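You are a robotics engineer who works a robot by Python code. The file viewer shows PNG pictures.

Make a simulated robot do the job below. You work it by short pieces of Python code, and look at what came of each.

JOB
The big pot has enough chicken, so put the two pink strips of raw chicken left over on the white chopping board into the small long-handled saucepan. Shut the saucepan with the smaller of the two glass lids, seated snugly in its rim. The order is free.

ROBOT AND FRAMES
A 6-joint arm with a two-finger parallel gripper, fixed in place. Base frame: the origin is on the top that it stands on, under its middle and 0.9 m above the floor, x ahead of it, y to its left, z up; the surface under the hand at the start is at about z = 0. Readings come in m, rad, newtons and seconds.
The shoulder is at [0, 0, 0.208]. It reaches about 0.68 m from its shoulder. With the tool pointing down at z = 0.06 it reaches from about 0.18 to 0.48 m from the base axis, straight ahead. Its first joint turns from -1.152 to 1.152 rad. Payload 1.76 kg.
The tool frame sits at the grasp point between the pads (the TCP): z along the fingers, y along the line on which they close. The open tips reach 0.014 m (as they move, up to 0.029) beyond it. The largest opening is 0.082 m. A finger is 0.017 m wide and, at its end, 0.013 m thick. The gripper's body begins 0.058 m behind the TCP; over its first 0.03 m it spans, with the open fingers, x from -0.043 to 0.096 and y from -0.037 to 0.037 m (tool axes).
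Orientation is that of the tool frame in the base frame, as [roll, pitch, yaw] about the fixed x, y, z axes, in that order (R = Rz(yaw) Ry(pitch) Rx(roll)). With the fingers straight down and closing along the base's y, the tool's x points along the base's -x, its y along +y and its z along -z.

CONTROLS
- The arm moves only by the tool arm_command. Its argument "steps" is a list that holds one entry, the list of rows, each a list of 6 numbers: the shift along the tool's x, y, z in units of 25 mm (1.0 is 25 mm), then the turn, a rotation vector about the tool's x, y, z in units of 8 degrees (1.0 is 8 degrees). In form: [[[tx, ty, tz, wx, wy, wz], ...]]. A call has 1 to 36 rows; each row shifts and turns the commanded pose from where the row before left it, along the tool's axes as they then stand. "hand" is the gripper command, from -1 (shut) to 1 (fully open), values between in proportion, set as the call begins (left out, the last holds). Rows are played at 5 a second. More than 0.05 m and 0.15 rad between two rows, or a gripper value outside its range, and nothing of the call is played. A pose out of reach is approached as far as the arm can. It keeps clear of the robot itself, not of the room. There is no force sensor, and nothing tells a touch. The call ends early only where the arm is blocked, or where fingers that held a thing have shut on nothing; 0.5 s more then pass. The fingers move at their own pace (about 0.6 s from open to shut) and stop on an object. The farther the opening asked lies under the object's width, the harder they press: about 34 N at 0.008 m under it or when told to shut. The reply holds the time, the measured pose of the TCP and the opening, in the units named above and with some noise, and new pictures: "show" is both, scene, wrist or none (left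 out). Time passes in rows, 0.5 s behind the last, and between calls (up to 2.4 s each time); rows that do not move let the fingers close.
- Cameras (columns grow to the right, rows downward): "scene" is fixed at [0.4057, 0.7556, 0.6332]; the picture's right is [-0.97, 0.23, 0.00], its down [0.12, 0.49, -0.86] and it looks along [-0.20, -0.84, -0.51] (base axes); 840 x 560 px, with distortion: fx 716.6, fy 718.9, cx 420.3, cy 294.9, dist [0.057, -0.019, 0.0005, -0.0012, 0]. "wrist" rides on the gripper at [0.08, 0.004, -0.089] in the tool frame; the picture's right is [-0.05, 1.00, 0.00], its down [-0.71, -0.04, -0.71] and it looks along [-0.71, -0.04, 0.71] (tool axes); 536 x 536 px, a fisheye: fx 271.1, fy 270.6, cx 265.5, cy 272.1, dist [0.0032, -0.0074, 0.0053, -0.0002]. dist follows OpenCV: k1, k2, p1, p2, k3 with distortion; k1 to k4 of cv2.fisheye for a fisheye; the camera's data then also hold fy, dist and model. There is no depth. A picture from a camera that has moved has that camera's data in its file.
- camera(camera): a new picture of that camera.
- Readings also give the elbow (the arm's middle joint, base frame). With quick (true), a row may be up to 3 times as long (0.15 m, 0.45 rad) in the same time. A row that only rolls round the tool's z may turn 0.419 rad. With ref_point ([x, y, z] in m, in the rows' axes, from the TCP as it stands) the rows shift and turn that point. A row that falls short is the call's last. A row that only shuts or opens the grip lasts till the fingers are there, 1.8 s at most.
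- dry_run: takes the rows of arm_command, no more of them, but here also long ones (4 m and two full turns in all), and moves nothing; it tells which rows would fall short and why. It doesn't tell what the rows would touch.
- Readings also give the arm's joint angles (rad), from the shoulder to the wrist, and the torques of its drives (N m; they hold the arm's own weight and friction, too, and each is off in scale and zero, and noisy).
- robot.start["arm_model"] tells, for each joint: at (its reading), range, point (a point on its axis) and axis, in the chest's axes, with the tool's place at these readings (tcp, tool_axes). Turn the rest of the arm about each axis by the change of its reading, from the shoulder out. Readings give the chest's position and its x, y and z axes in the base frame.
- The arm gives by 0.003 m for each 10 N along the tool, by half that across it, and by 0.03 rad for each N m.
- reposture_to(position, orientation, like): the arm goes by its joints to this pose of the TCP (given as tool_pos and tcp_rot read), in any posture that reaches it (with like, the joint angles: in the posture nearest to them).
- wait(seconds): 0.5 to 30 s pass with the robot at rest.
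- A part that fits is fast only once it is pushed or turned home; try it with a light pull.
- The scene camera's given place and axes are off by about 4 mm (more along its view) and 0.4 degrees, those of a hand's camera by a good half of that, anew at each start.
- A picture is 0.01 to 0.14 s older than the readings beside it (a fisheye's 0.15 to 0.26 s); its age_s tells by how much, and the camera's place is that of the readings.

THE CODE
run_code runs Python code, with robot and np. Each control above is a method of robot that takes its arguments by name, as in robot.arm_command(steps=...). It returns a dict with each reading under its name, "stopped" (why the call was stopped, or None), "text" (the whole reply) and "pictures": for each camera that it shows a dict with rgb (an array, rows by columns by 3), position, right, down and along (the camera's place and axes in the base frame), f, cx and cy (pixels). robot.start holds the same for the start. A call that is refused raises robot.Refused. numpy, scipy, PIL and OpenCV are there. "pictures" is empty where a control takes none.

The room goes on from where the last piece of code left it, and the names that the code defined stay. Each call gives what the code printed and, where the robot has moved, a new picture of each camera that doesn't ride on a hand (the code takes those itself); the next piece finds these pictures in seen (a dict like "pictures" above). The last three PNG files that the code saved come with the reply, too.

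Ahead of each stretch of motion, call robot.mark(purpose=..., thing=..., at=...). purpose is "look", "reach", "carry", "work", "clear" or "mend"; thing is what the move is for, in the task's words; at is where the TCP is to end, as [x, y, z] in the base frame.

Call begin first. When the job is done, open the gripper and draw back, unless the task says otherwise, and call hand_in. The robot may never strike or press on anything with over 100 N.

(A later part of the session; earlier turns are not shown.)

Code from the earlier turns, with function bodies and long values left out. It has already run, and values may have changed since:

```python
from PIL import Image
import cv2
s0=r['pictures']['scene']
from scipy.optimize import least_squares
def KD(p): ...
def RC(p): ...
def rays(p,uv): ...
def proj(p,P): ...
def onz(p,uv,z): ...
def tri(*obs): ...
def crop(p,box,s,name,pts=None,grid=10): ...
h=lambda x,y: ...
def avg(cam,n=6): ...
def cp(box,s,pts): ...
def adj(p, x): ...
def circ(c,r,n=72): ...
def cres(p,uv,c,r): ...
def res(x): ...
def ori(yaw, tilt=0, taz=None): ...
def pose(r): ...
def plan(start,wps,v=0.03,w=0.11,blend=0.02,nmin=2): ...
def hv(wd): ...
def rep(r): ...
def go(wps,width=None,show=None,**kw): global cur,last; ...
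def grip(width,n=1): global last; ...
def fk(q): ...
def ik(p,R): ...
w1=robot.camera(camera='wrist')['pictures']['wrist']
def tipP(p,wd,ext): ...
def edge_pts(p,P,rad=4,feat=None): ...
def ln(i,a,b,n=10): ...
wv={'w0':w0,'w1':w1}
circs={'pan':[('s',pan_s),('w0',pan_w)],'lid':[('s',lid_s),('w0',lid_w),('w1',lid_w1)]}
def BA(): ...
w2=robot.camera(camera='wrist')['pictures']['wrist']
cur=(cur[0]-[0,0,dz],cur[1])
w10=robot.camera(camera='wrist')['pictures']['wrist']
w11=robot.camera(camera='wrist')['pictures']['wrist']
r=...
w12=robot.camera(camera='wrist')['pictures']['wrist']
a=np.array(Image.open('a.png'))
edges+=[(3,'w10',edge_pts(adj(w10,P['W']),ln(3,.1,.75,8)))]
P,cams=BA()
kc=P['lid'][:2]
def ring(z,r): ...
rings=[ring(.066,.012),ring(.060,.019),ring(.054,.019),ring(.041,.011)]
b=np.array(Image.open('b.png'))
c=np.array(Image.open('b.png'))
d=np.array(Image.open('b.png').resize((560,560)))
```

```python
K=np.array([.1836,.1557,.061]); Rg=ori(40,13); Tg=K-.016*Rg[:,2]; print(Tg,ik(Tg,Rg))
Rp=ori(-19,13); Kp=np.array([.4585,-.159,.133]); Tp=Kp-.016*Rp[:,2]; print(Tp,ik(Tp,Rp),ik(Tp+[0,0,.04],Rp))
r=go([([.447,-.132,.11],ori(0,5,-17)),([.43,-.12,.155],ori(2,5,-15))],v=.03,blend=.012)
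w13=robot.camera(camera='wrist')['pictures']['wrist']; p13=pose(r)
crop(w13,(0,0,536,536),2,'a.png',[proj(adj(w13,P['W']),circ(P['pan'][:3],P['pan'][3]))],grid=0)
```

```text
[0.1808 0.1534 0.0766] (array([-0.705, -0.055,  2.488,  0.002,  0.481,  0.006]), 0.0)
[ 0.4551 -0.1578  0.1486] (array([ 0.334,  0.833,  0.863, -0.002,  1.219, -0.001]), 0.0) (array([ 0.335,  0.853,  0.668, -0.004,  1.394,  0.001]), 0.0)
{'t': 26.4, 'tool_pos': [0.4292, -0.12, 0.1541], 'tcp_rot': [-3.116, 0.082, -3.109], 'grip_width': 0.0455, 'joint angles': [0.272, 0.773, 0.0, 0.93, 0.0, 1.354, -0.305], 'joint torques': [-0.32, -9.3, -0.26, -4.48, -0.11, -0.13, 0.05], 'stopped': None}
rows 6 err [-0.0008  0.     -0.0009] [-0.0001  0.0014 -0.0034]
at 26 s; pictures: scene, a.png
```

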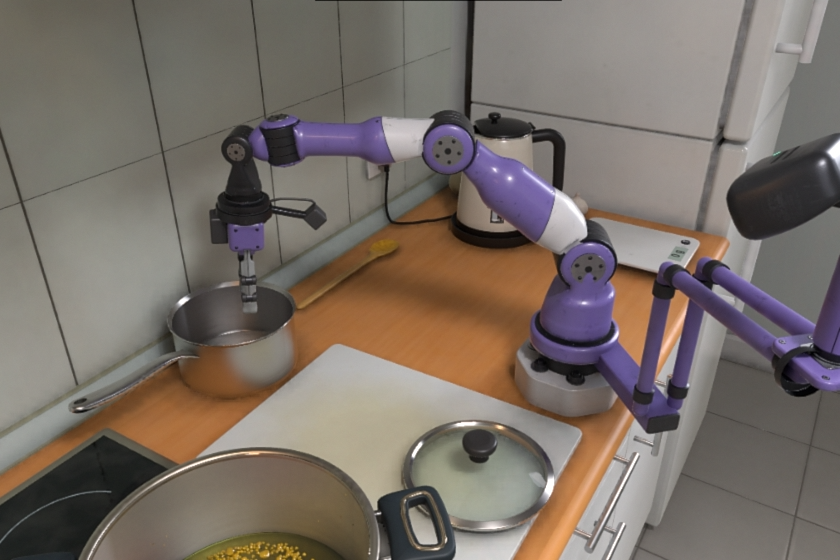

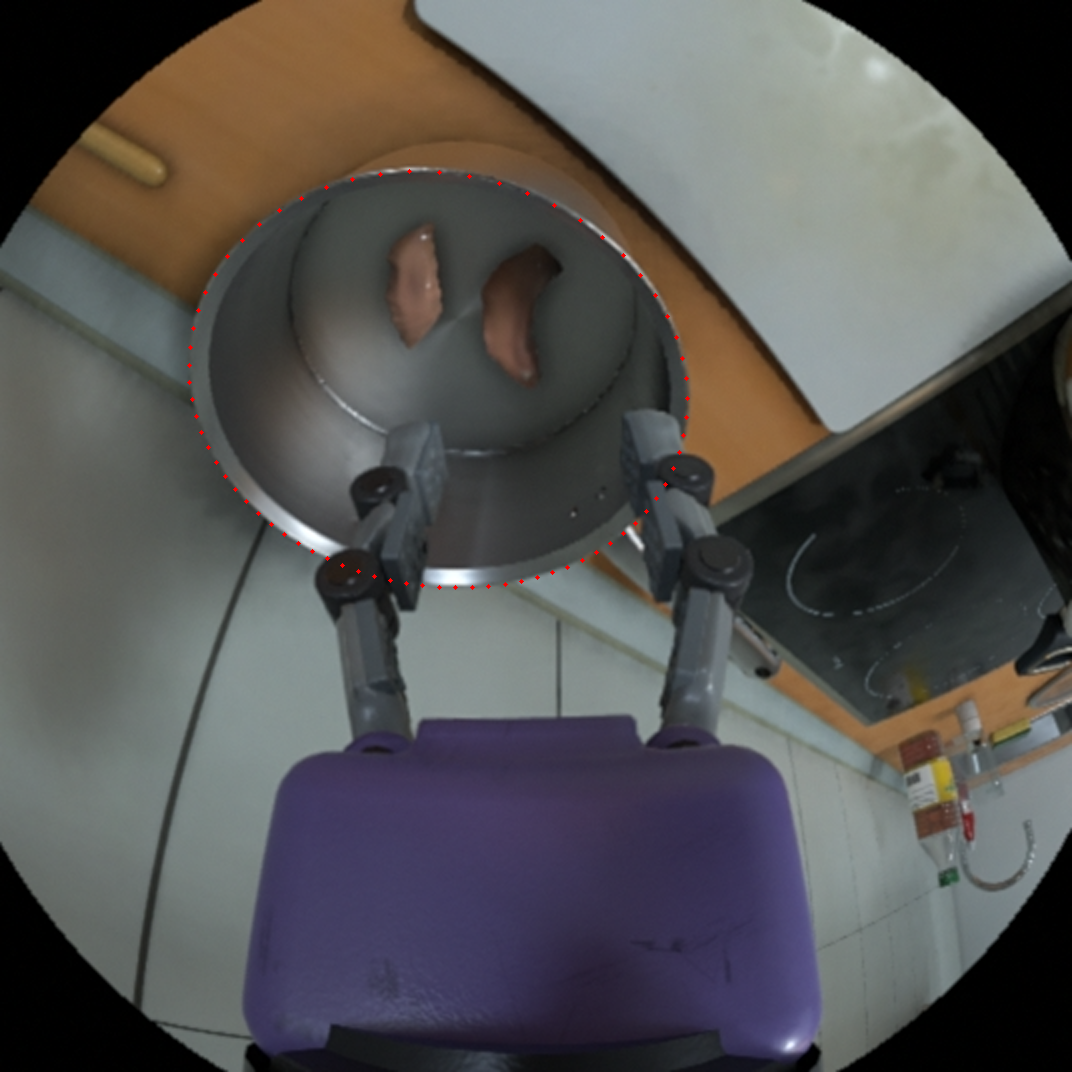

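```python
wps=[([.30,.04,.165],ori(20,9)),(Tg+[0,0,.045],Rg)]
rows,_=plan(cur,wps,v=.033); t=robot.dry_run(steps=[rows])['text']; print(t)
if 'every row' in t:
    robot.mark(purpose='reach',thing='smaller glass lid',at=[float(q) for q in Tg])
    r=go(wps,width=.066,v=.033)
    w14=robot.camera(camera='wrist')['pictures']['wrist']; p14=pose(r); W14=adj(w14,P['W'])
    kc=P['lid'][:2]
    crop(w14,(0,0,536,536),2,'a.png',[proj(W14,circ(P['lid'][:3],P['lid'][3])),proj(W14,ring(.061,.02))],grid=0)
    crop(w14,(170,130,370,290),5,'b.png',[proj(W14,ring(.0665,.0125)),proj(W14,ring(.061,.02))])
```

```text
every row is in reach
{'t': 29.9, 'tool_pos': [0.1806, 0.1518, 0.1212], 'tcp_rot': [-3.139, 0.226, -2.442], 'grip_width': 0.0656, 'joint angles': [-0.705, -0.208, 0.0, 2.412, 0.003, 0.709, 0.002], 'joint torques': [-0.31, -3.43, -0.18, -3.94, -0.06, -0.39, -0.02], 'stopped': None}
rows 14 err [-0.0002 -0.0016 -0.0004] [-0.0025 -0.0009  0.0009]
at 30 s; pictures: scene, a.png, b.png
```

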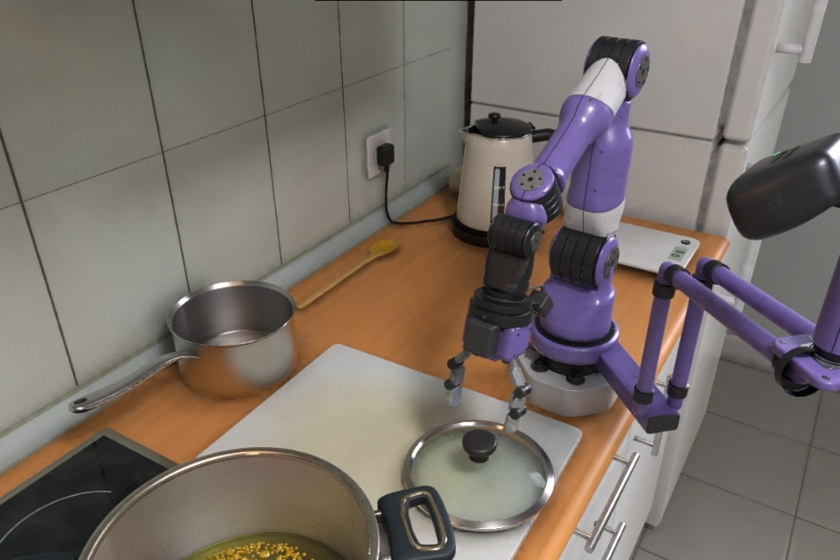

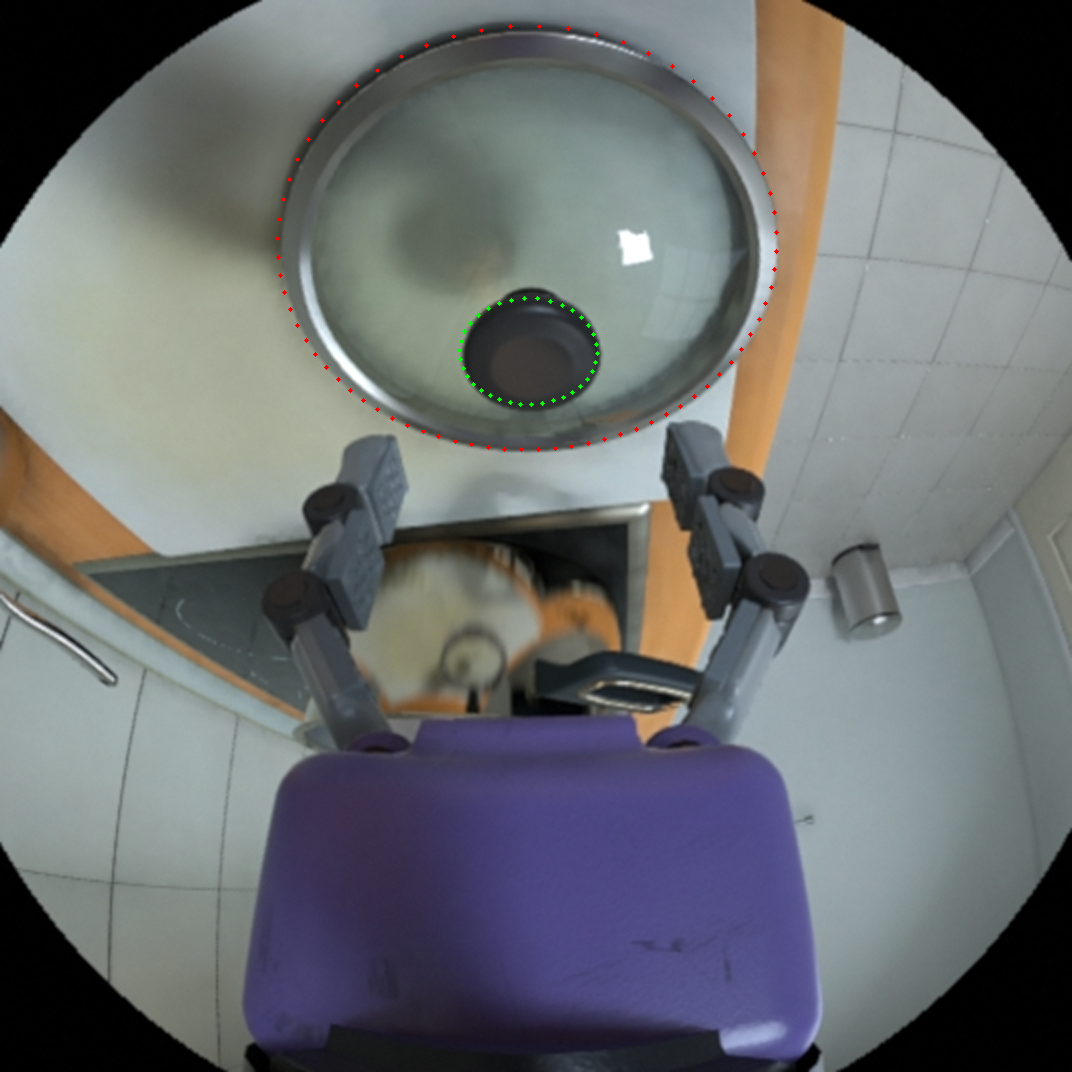

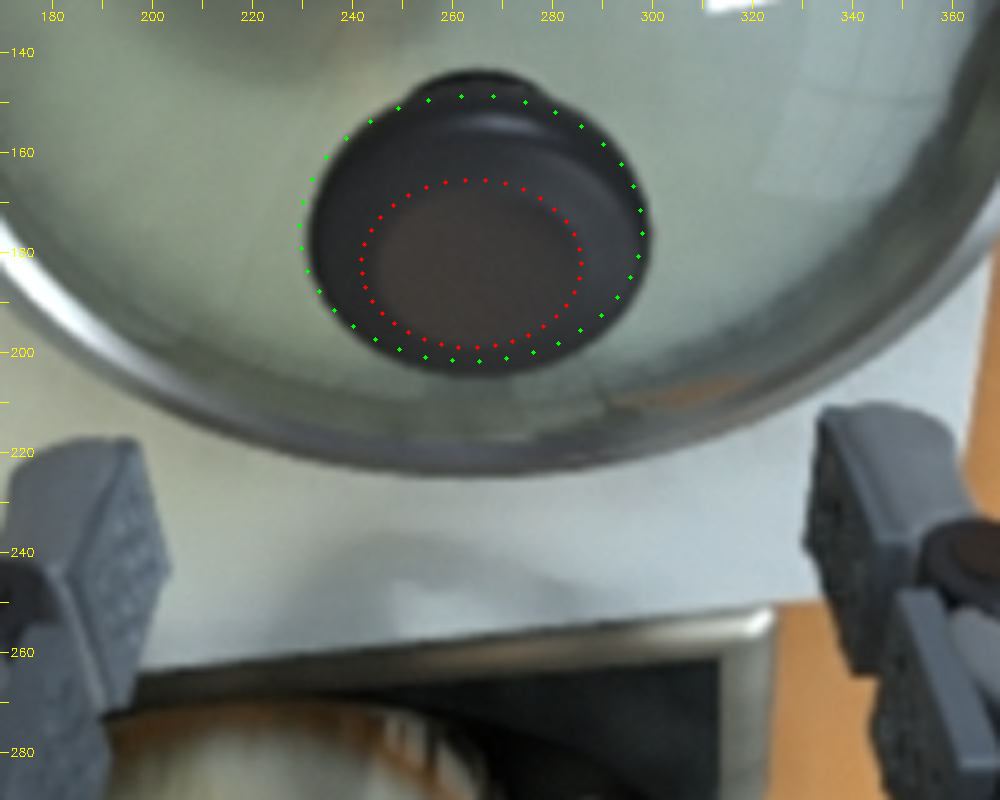

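```python
r=go([(Tg+[0.0002,.002,0],Rg)],v=.016)
w15=robot.camera(camera='wrist')['pictures']['wrist']; p15=pose(r); W15=adj(w15,P['W']); s15=robot.camera(camera='scene')['pictures']['scene']
Kt=p15[0]+p15[1][:,2]*(.061-p15[0][2])/p15[1][2,2]; print(Kt)
crop(w15,(170,150,370,310),5,'a.png',[proj(W15,circ(Kt+[0,0,.0055],.0125,36)),proj(W15,circ(Kt,.02,36))])
crop(s15,(420,370,550,480),8,'b.png')
```

```text
{'t': 31.3, 'tool_pos': [0.1807, 0.1548, 0.0775], 'tcp_rot': [-3.139, 0.226, -2.442], 'grip_width': 0.0656, 'joint angles': [-0.714, -0.052, 0.0, 2.484, 0.005, 0.483, 0.01], 'joint torques': [-0.6, -3.95, -0.23, -3.78, 0.08, -0.22, 0.06], 'stopped': None}
rows 5 err [-0.0003 -0.0006  0.0009] [-0.0025 -0.0009  0.0009]
[0.1836 0.1572 0.061 ]
at 31 s; pictures: scene, a.png, b.png
```

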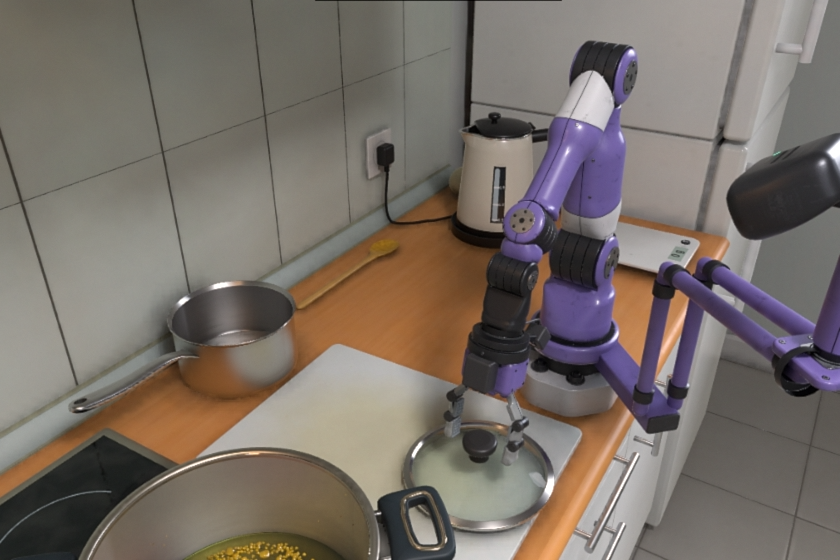

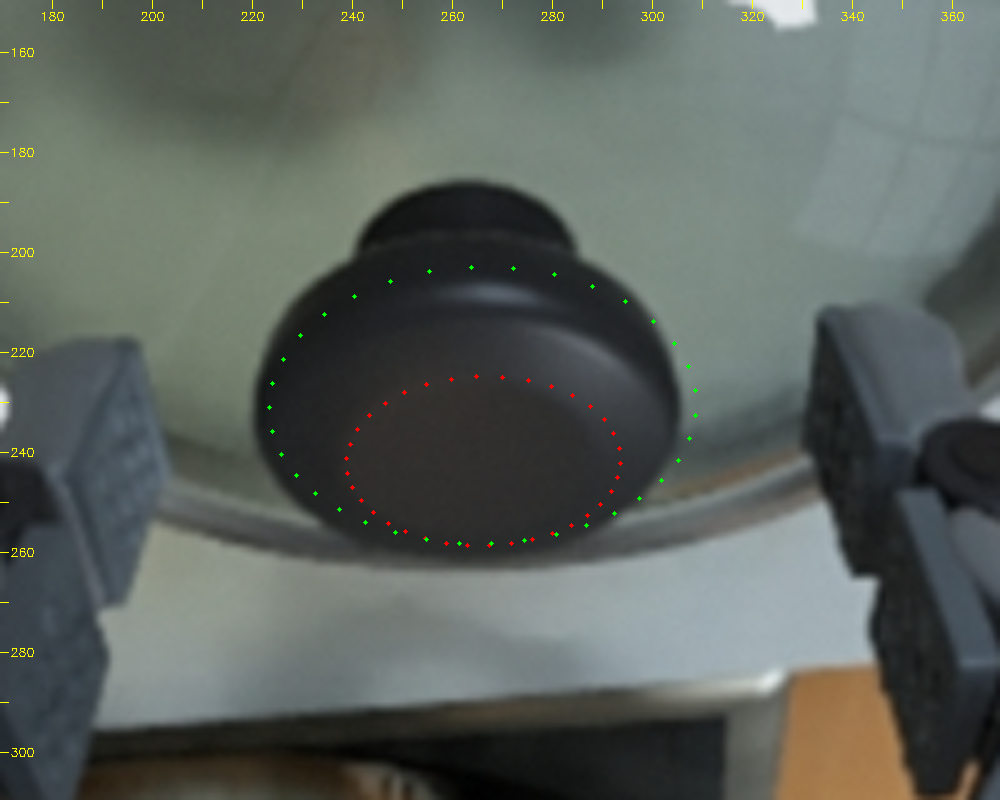

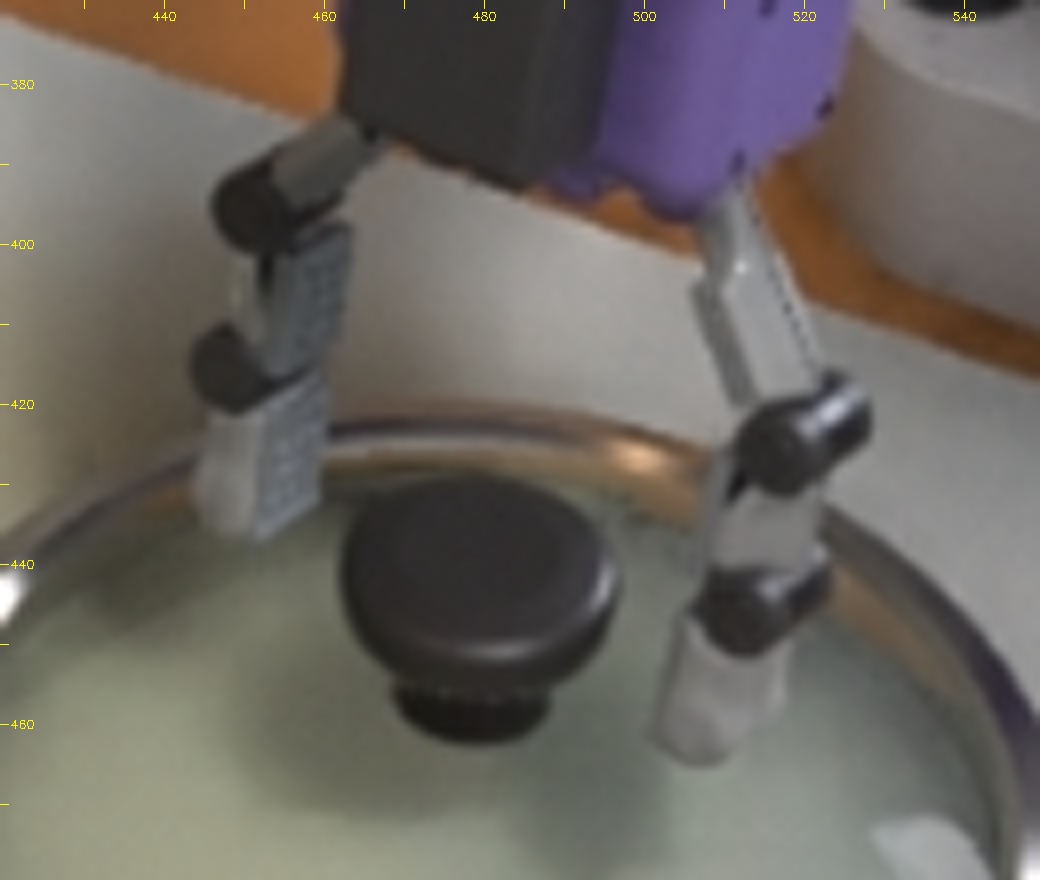

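```python
r=go([(cur[0]+cur[1]@np.array([0,-.001,.002]),Rg)],width=.028,nmin=3)
w16=robot.camera(camera='wrist')['pictures']['wrist']; p16=pose(r); W16=adj(w16,P['W']); s16=robot.camera(camera='scene')['pictures']['scene']
crop(w16,(100,0,430,330),3,'a.png',[proj(W16,circ(P['lid'][:3],P['lid'][3]))])
crop(s16,(420,370,550,480),8,'b.png')
```

```text
{'t': 32.6, 'tool_pos': [0.181, 0.1547, 0.0775], 'tcp_rot': [-3.141, 0.226, -2.442], 'grip_width': 0.0402, 'joint angles': [-0.71, -0.052, 0.0, 2.482, 0.003, 0.483, 0.009], 'joint torques': [0.5, -2.71, -0.25, -2.59, 0.2, -0.48, -0.06], 'stopped': None}
rows 3 err [-0.001  -0.0002  0.0029] [-0.001   0.0003  0.0013]
at 33 s; pictures: scene, a.png, b.png
```

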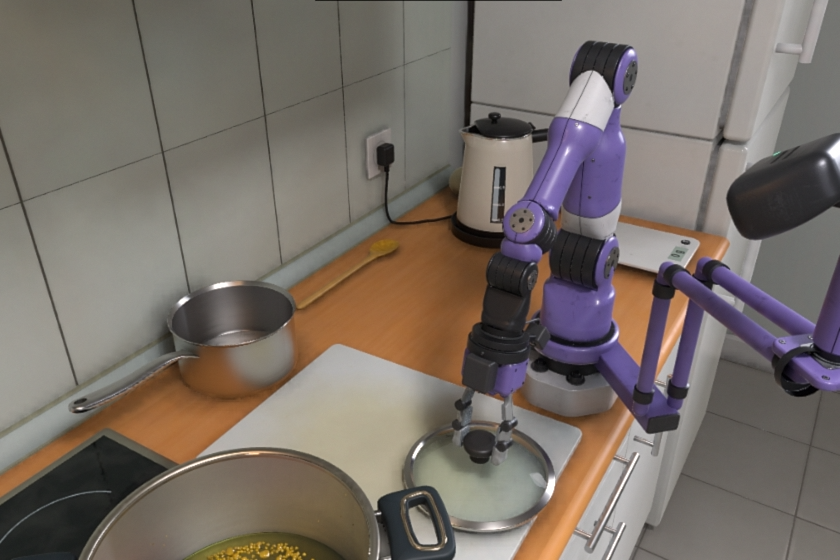

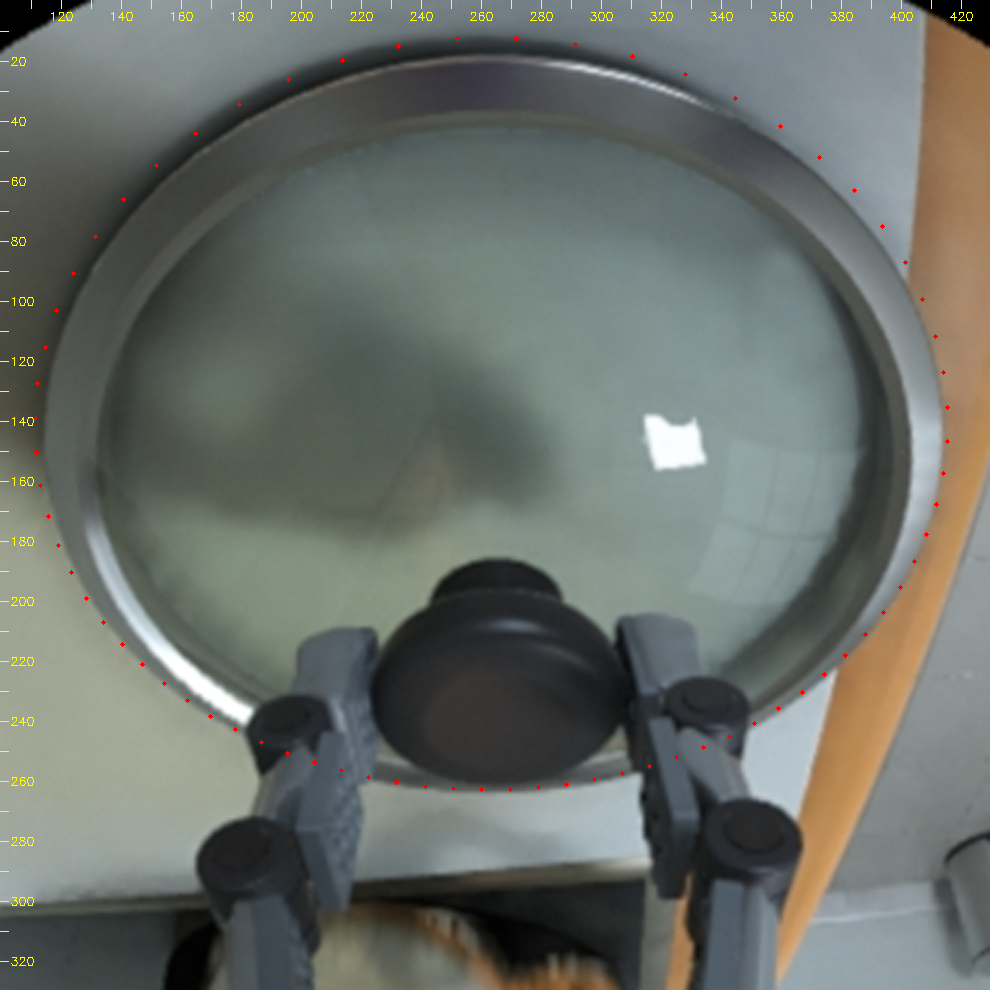

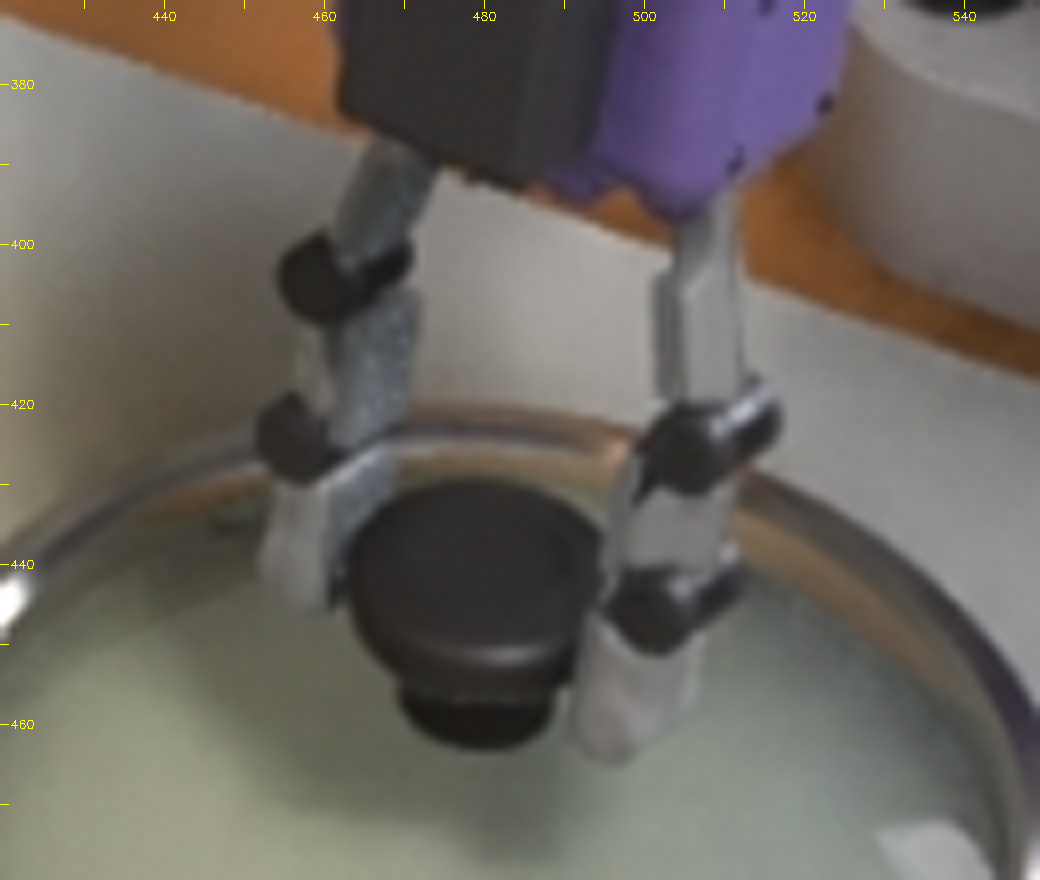

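```python
wps=[([.188,.146,.145],ori(38,13)),([.32,.005,.19],ori(5,13)),(Tp+[-.002,.002,.032],Rp)]
rows,_=plan(cur,wps,v=.024,w=.08); t=robot.dry_run(steps=[rows])['text']; print(t)
if 'every row' in t:
    robot.mark(purpose='carry',thing='smaller glass lid',at=[float(q) for q in Tp])
    r=go(wps,v=.024,w=.08)
    w17=robot.camera(camera='wrist')['pictures']['wrist']; p17=pose(r); W17=adj(w17,P['W']); s17=robot.camera(camera='scene')['pictures']['scene']
    crop(w17,(100,0,430,330),3,'a.png',[proj(W17,circ(P['pan'][:3],P['pan'][3]))])
    crop(s17,(145,200,325,400),5,'b.png',[proj(cams['s'],circ(P['pan'][:3],P['pan'][3]))])
```

```text
every row is in reach
{'t': 37.5, 'tool_pos': [0.4514, -0.1557, 0.1795], 'tcp_rot': [-3.139, 0.23, 2.81], 'grip_width': 0.0402, 'joint angles': [0.33, 0.817, 0.0, 0.77, 0.007, 1.326, -0.007], 'joint torques': [-0.03, -11.16, -0.24, -5.58, 0.03, -0.5, -0.03], 'stopped': None}
rows 22 err [-0.0017  0.0001 -0.0011] [-0.0034 -0.0021 -0.0006]
at 37 s; pictures: scene, a.png, b.png
```

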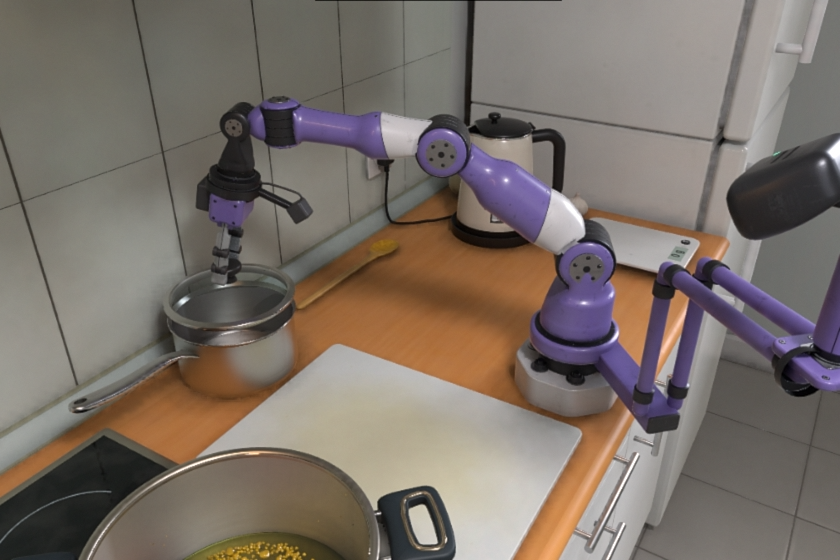

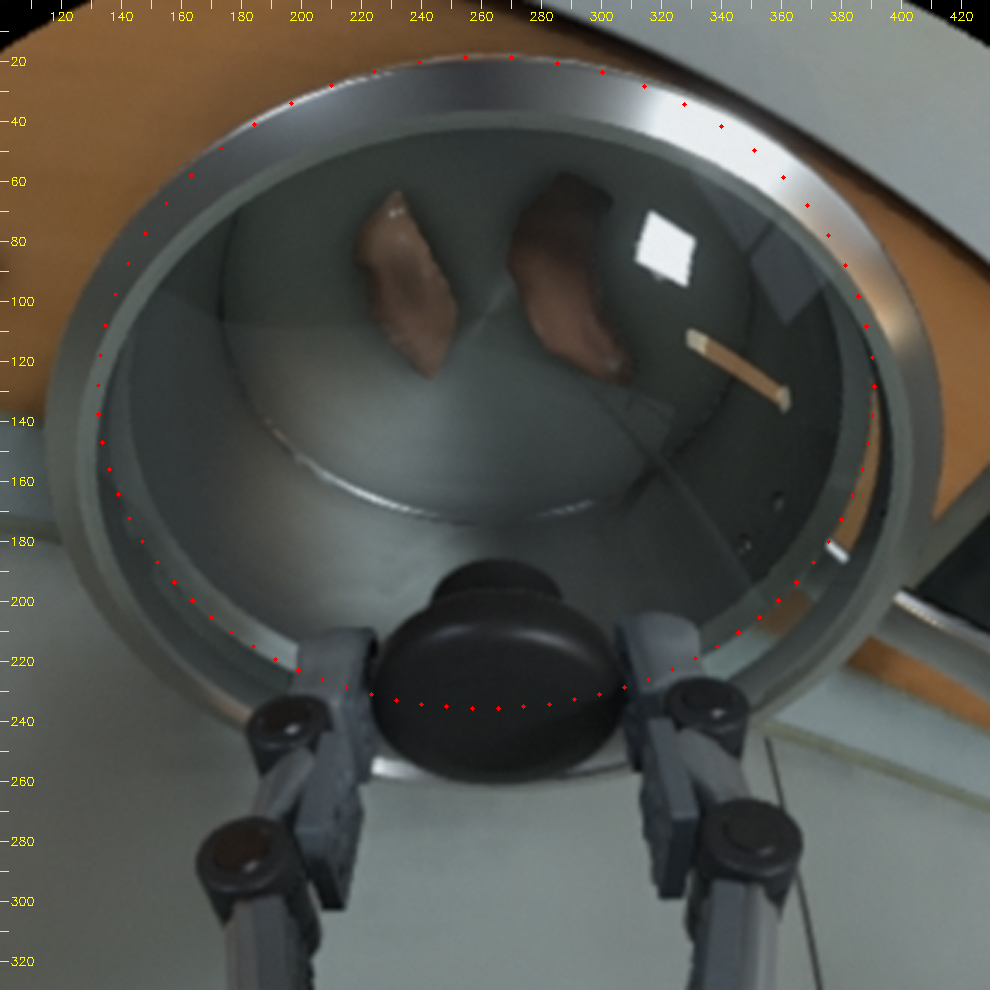

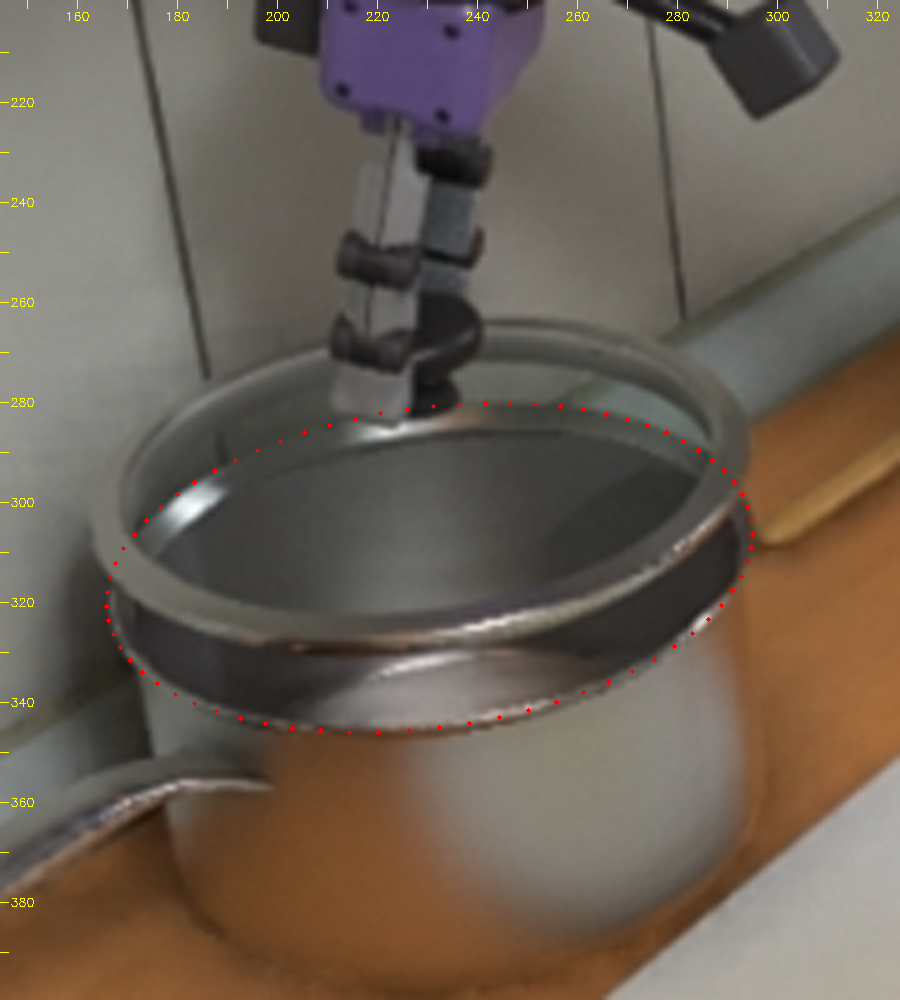

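```python
lid17=cp((100,0),3,[(44,430),(60,330),(110,236),(190,156),(300,94),(400,64),(500,54),(600,66),(700,99),(800,160),(880,243),(930,340),(944,430),(930,530),(885,622),(810,692),(600,778),(500,787),(400,778),(200,708),(120,635),(65,545)])
lid17s=cp((145,200),5,[(92,520),(115,452),(200,380),(300,342),(520,317),(620,328),(700,364),(748,430),(735,505),(670,574),(560,626),(440,652),(320,657),(200,634),(125,588)])
panin=cp((100,0),3,[(129,400),(140,480),(180,555),(240,618),(285,648),(843,390),(832,470),(795,550),(740,610),(135,340),(836,330)])
panout=cp((100,0),3,[(873,400),(858,485),(820,555),(765,618),(110,480),(145,550),(205,618),(270,663)])
f=least_squares(lambda y:cres(W17,lid17,y[:3],.0893),[.455,-.157,.12]); print('lid wrist',f.x,f.cost)
f2=least_squares(lambda y:np.r_[cres(W17,lid17,y[:3],y[3]),cres(cams['s'],lid17s,y[:3],y[3])],[.455,-.157,.12,.09]); print('lid both',f2.x,f2.cost)
g=least_squares(lambda y:cres(W17,panout,np.r_[y,.0884],.0893),[.455,-.157]); print('pan out',g.x,g.cost)
g=least_squares(lambda y:cres(W17,panin,np.r_[y[:2],.083],y[2]),[.455,-.157,.083]); print('pan in',g.x,g.cost)
print('floor centre',onz(W17,cp((100,0),3,[(482,322)]),.005),onz(cams['w10'],cp((85,45),4,[(620,422)]),.005))
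Lt=p16[1].T@(np.array([.1836,.157,.0173])-p16[0]); print('lid by grasp',p17[0]+p17[1]@Lt)
```

```text
lid wrist [ 0.4566 -0.1562  0.1209] 7.8495752241828445
lid both [ 0.4588 -0.1571  0.1173  0.0916] 23.788961922357636
pan out [ 0.4612 -0.1602] 1.2819356467321958
pan in [ 0.4626 -0.1607  0.0851] 1.0496429043129676
floor centre [[ 0.4595 -0.1607  0.005 ]] [[ 0.4564 -0.1582  0.005 ]]
lid by grasp [ 0.4549 -0.1569  0.1193]
at 37 s; pictures: none, as the robot has not moved
```

```python
c0=cur[0].copy()
r=go([(c0+[.003,-.0034,-.014],Rp),(c0+[.003,-.0034,-.031],Rp)],v=.007,blend=.003)
w18=robot.camera(camera='wrist')['pictures']['wrist']; p18=pose(r); W18=adj(w18,P['W']); s18=robot.camera(camera='scene')['pictures']['scene']
crop(w18,(100,0,430,330),3,'a.png')
crop(s18,(150,245,320,400),6,'b.png')
```

```text
{'t': 39.3, 'tool_pos': [0.454, -0.1603, 0.1541], 'tcp_rot': [-3.14, 0.232, 2.812], 'grip_width': 0.0402, 'joint angles': [0.34, 0.827, 0.0, 0.857, -0.005, 1.227, -0.005], 'joint torques': [0.63, -7.32, -0.23, -3.86, -0.03, -0.21, 0.22], 'stopped': None}
rows 7 err [-0.0021 -0.0011  0.0045] [-0.0031 -0.0043  0.0017]
at 39 s; pictures: scene, a.png, b.png
```

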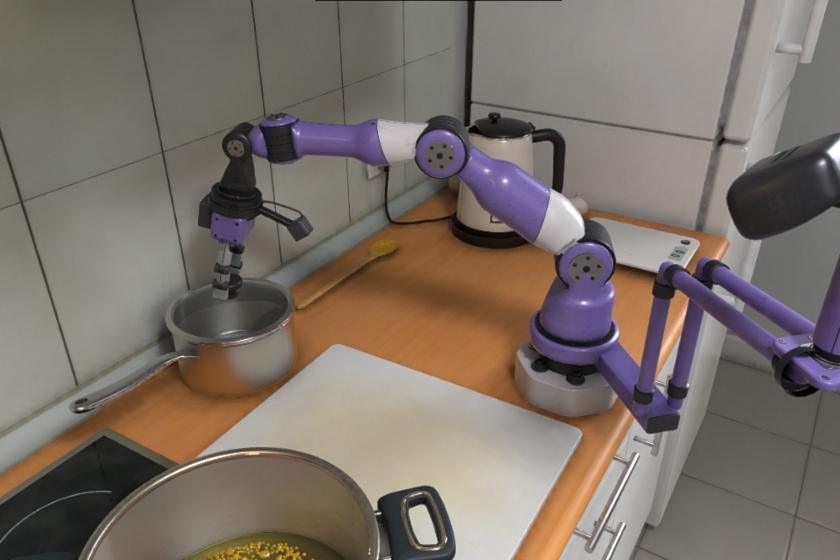

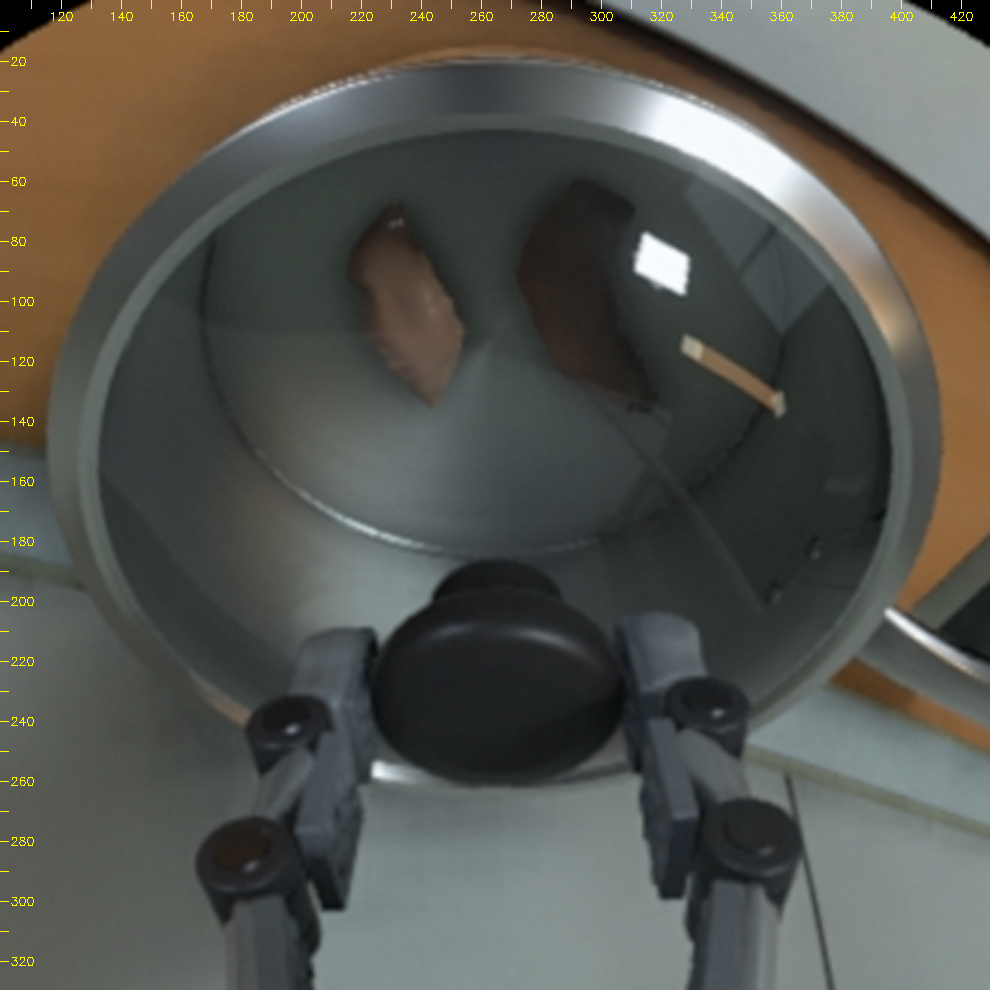

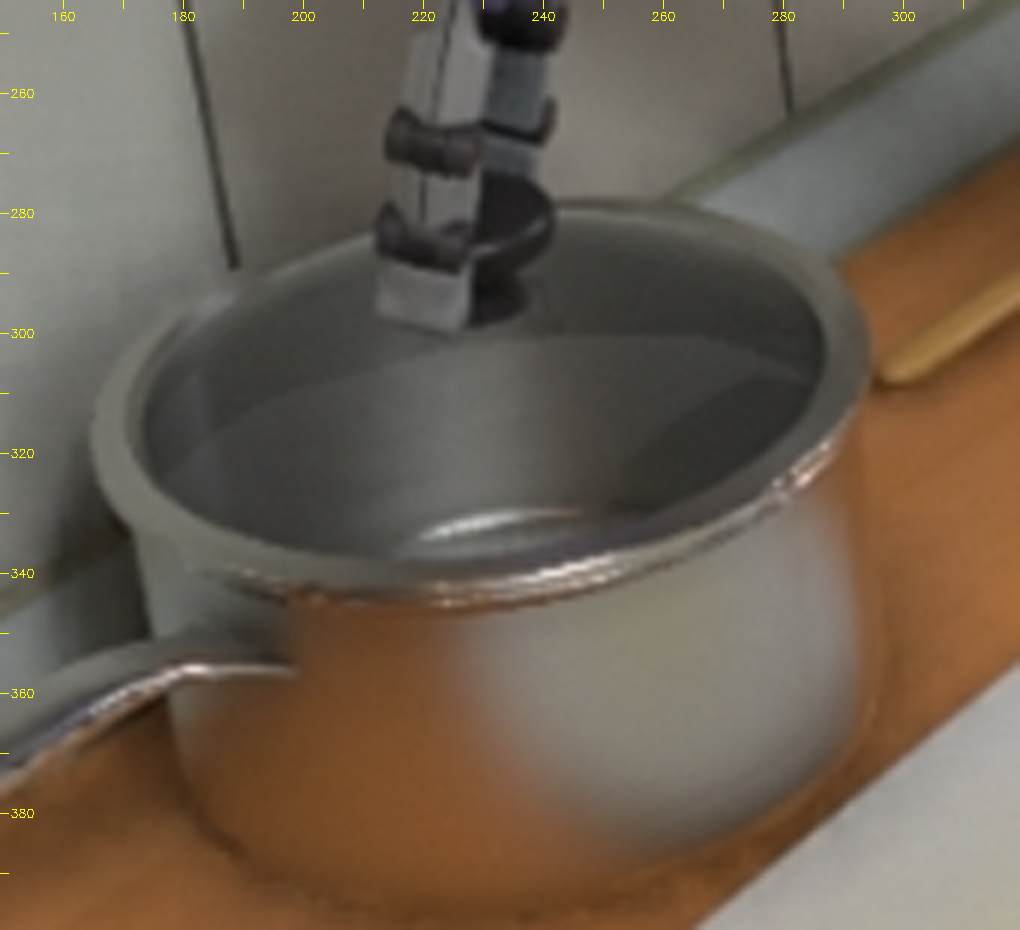

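```python
s18=avg('scene',10); w18=avg('wrist',6)
def strip(ps,box,s,name,vert=True,g=.8):
    ims=[]
    for p in ps:
        crop(p,box,s,name); ims.append(np.array(Image.open(name)))
    Image.fromarray((255*((np.vstack if vert else np.hstack)(ims)/255.)**g).astype(np.uint8)).save(name)
strip([s0,s17,s18],(158,300,302,360),8,'a.png')
strip([w17,w18],(150,0,390,80),6,'b.png')
strip([s0],(430,490,560,540),10,'c.png')
for nm,bx in [('handle tip',(62,390,110,420)),('handle root',(150,349,200,378)),('floor glint',(215,326,250,335))]:
    a=cv2.cvtColor(s0['rgb'],cv2.COLOR_RGB2GRAY).astype(np.float32)[bx[1]:bx[3],bx[0]:bx[2]]
    b=cv2.cvtColor(s18['rgb'],cv2.COLOR_RGB2GRAY).astype(np.float32)[bx[1]:bx[3],bx[0]:bx[2]]
    print(nm,cv2.findTransformECC(a,b,np.eye(2,3,dtype=np.float32),cv2.MOTION_TRANSLATION)[1][:,2])
```

```text
handle tip [0.7156 0.1573]
handle root [-0.0431  0.0066]
floor glint [-1.1512 -0.3636]
at 39 s; pictures: a.png, b.png, c.png
```

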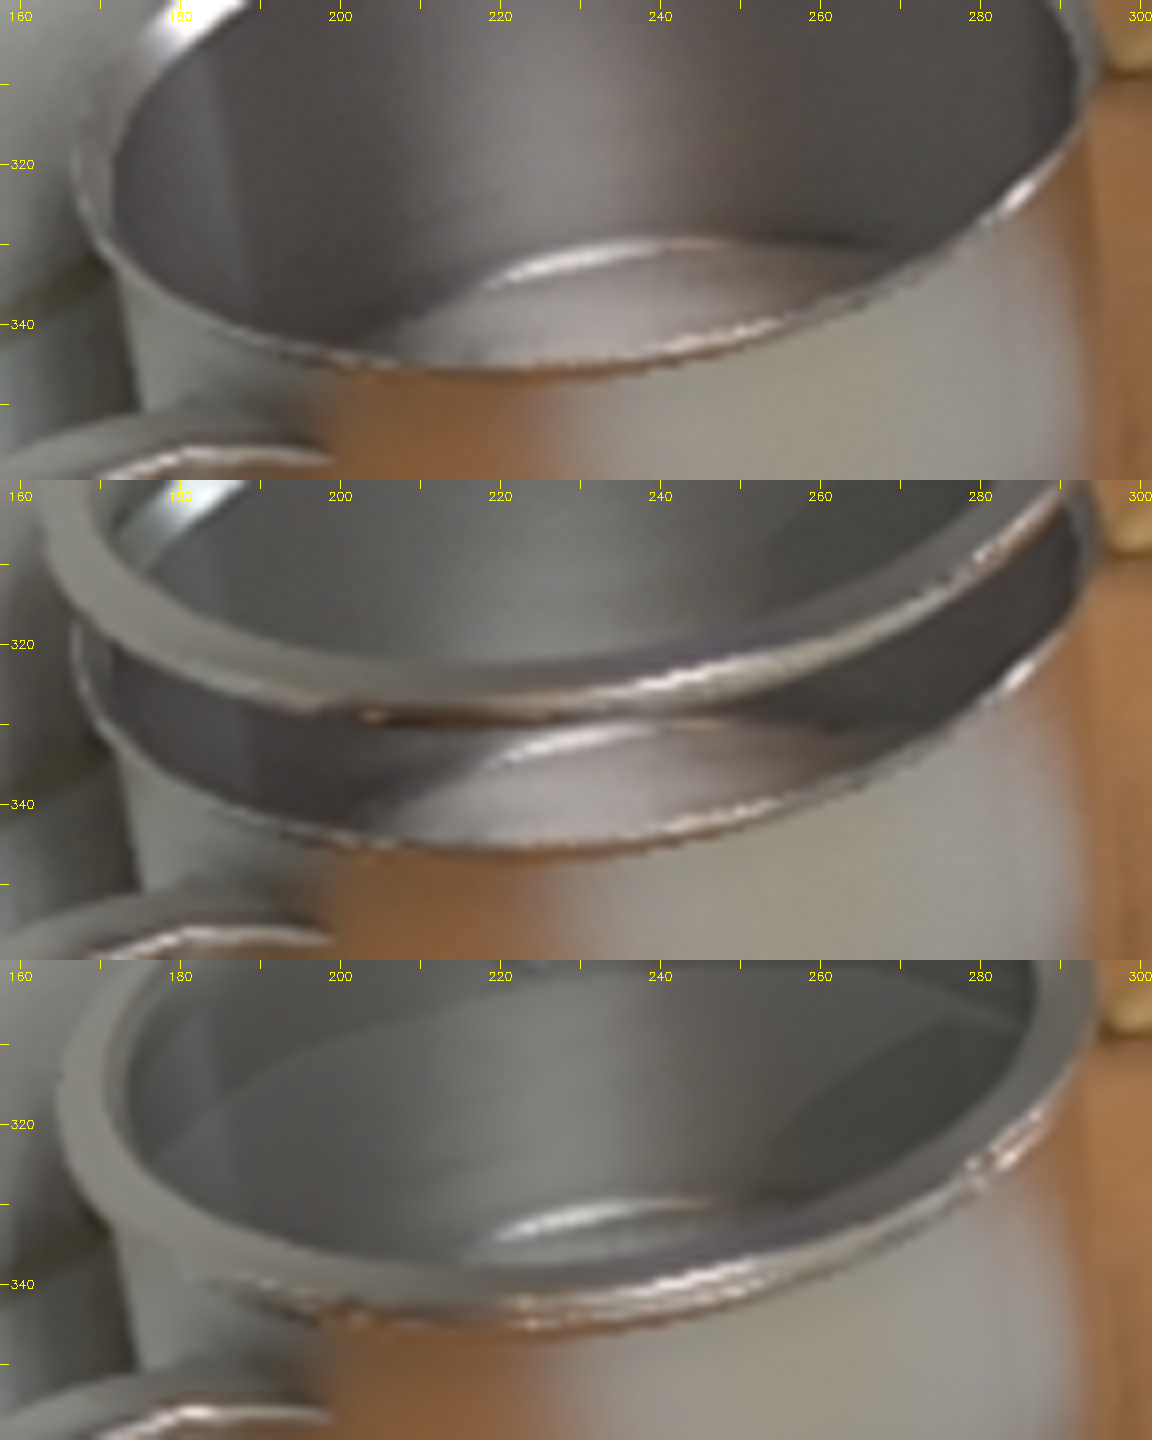

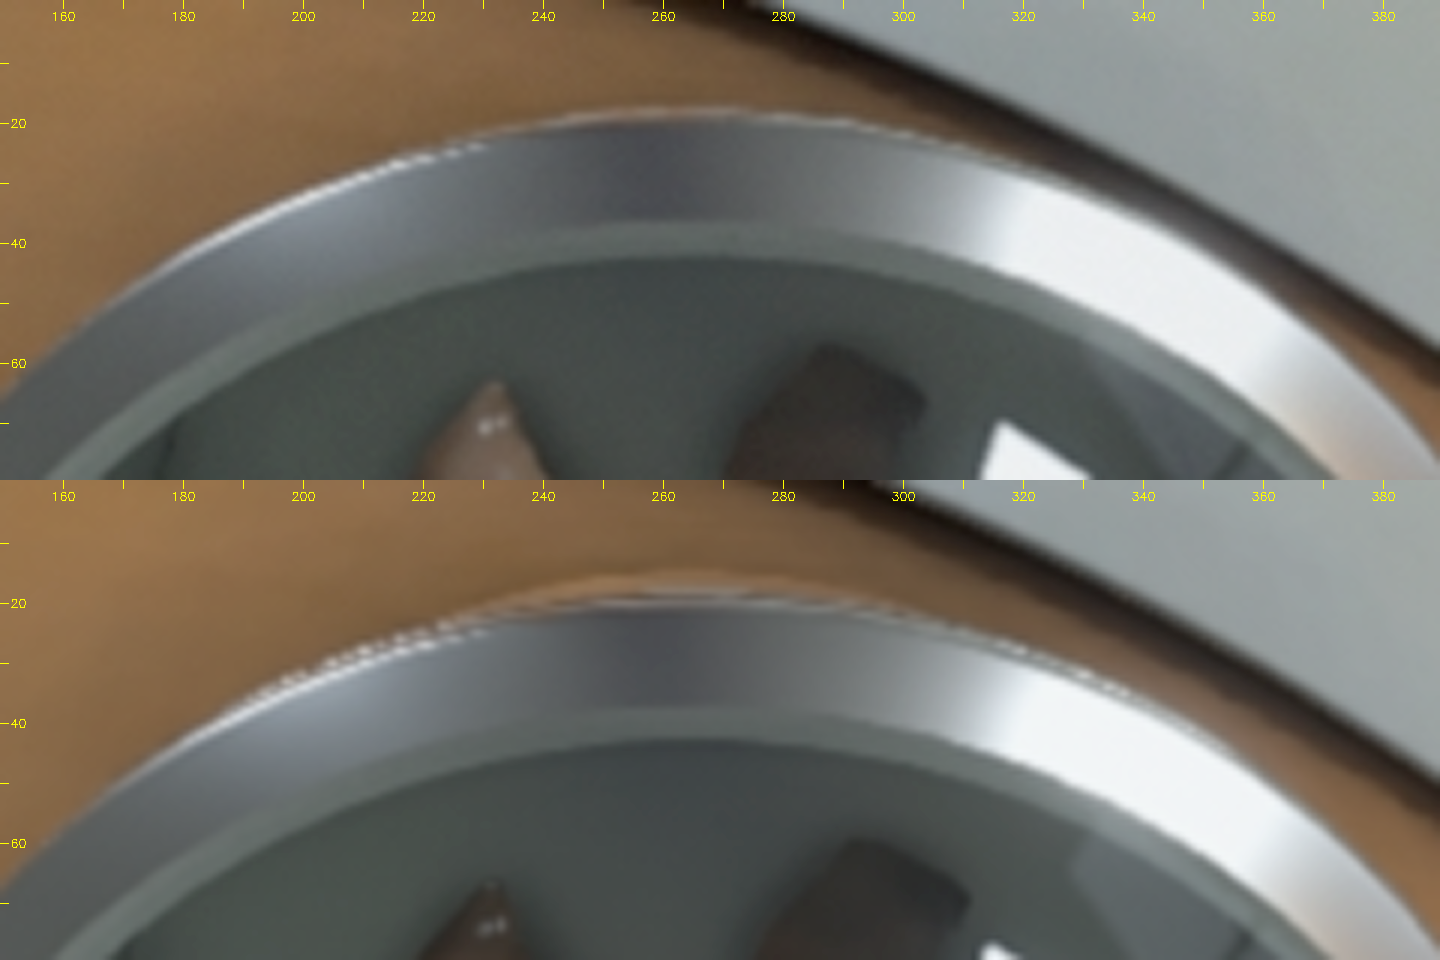

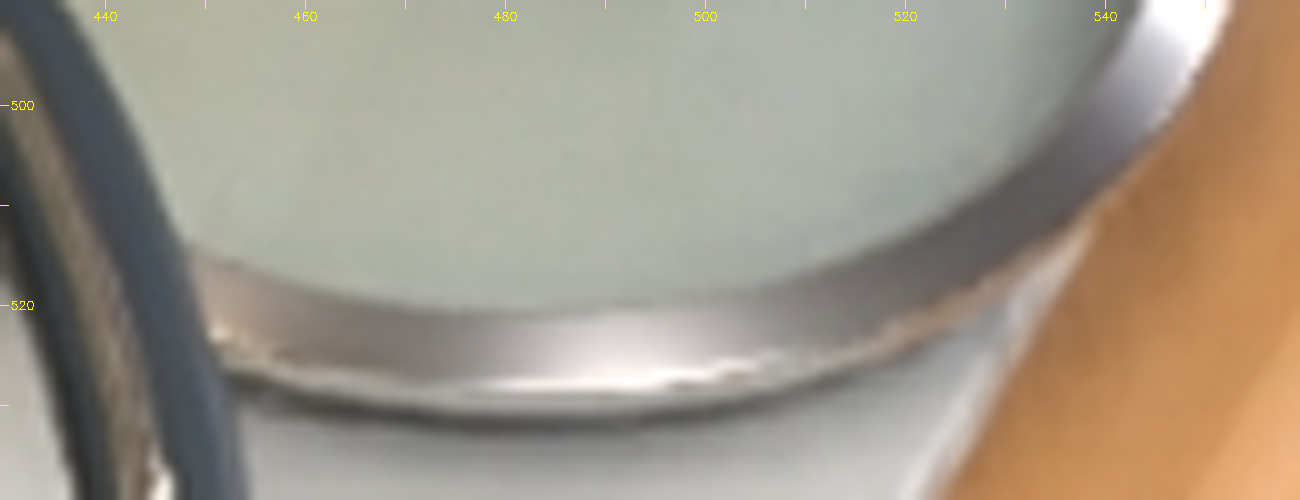

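```python
robot.mark(purpose='work',thing='smaller glass lid',at=[.454,-.160,.153])
r=go([(cur[0]+[-.0005,0,-.007],Rp)],v=.004,nmin=3)
s19=avg('scene',8); w19=avg('wrist',4)
strip([s18,s19],(158,270,302,355),8,'a.png')
crop(w19,(100,0,430,330),3,'b.png')
def shift(A,B,bx):
    a=cv2.cvtColor(A['rgb'],cv2.COLOR_RGB2GRAY).astype(np.float32)[bx[1]:bx[3],bx[0]:bx[2]]
    b=cv2.cvtColor(B['rgb'],cv2.COLOR_RGB2GRAY).astype(np.float32)[bx[1]:bx[3],bx[0]:bx[2]]
    return cv2.findTransformECC(a,b,np.eye(2,3,dtype=np.float32),cv2.MOTION_TRANSLATION)[1][:,2]
print('knob',shift(s18,s19,(208,268,246,303)))
```

```text
{'t': 40.2, 'tool_pos': [0.4538, -0.1603, 0.1541], 'tcp_rot': [3.14, 0.243, 2.813], 'grip_width': 0.0402, 'joint angles': [0.34, 0.813, 0.0, 0.885, -0.007, 1.203, -0.005], 'joint torques': [0.15, 0.33, -0.23, 2.12, 0.21, 0.71, 0.02], 'stopped': None}
rows 4 err [-0.0018 -0.0011  0.0115] [-0.0038 -0.0157  0.0034]
knob [ 0.1602 -0.0755]
at 40 s; pictures: scene, a.png, b.png
```

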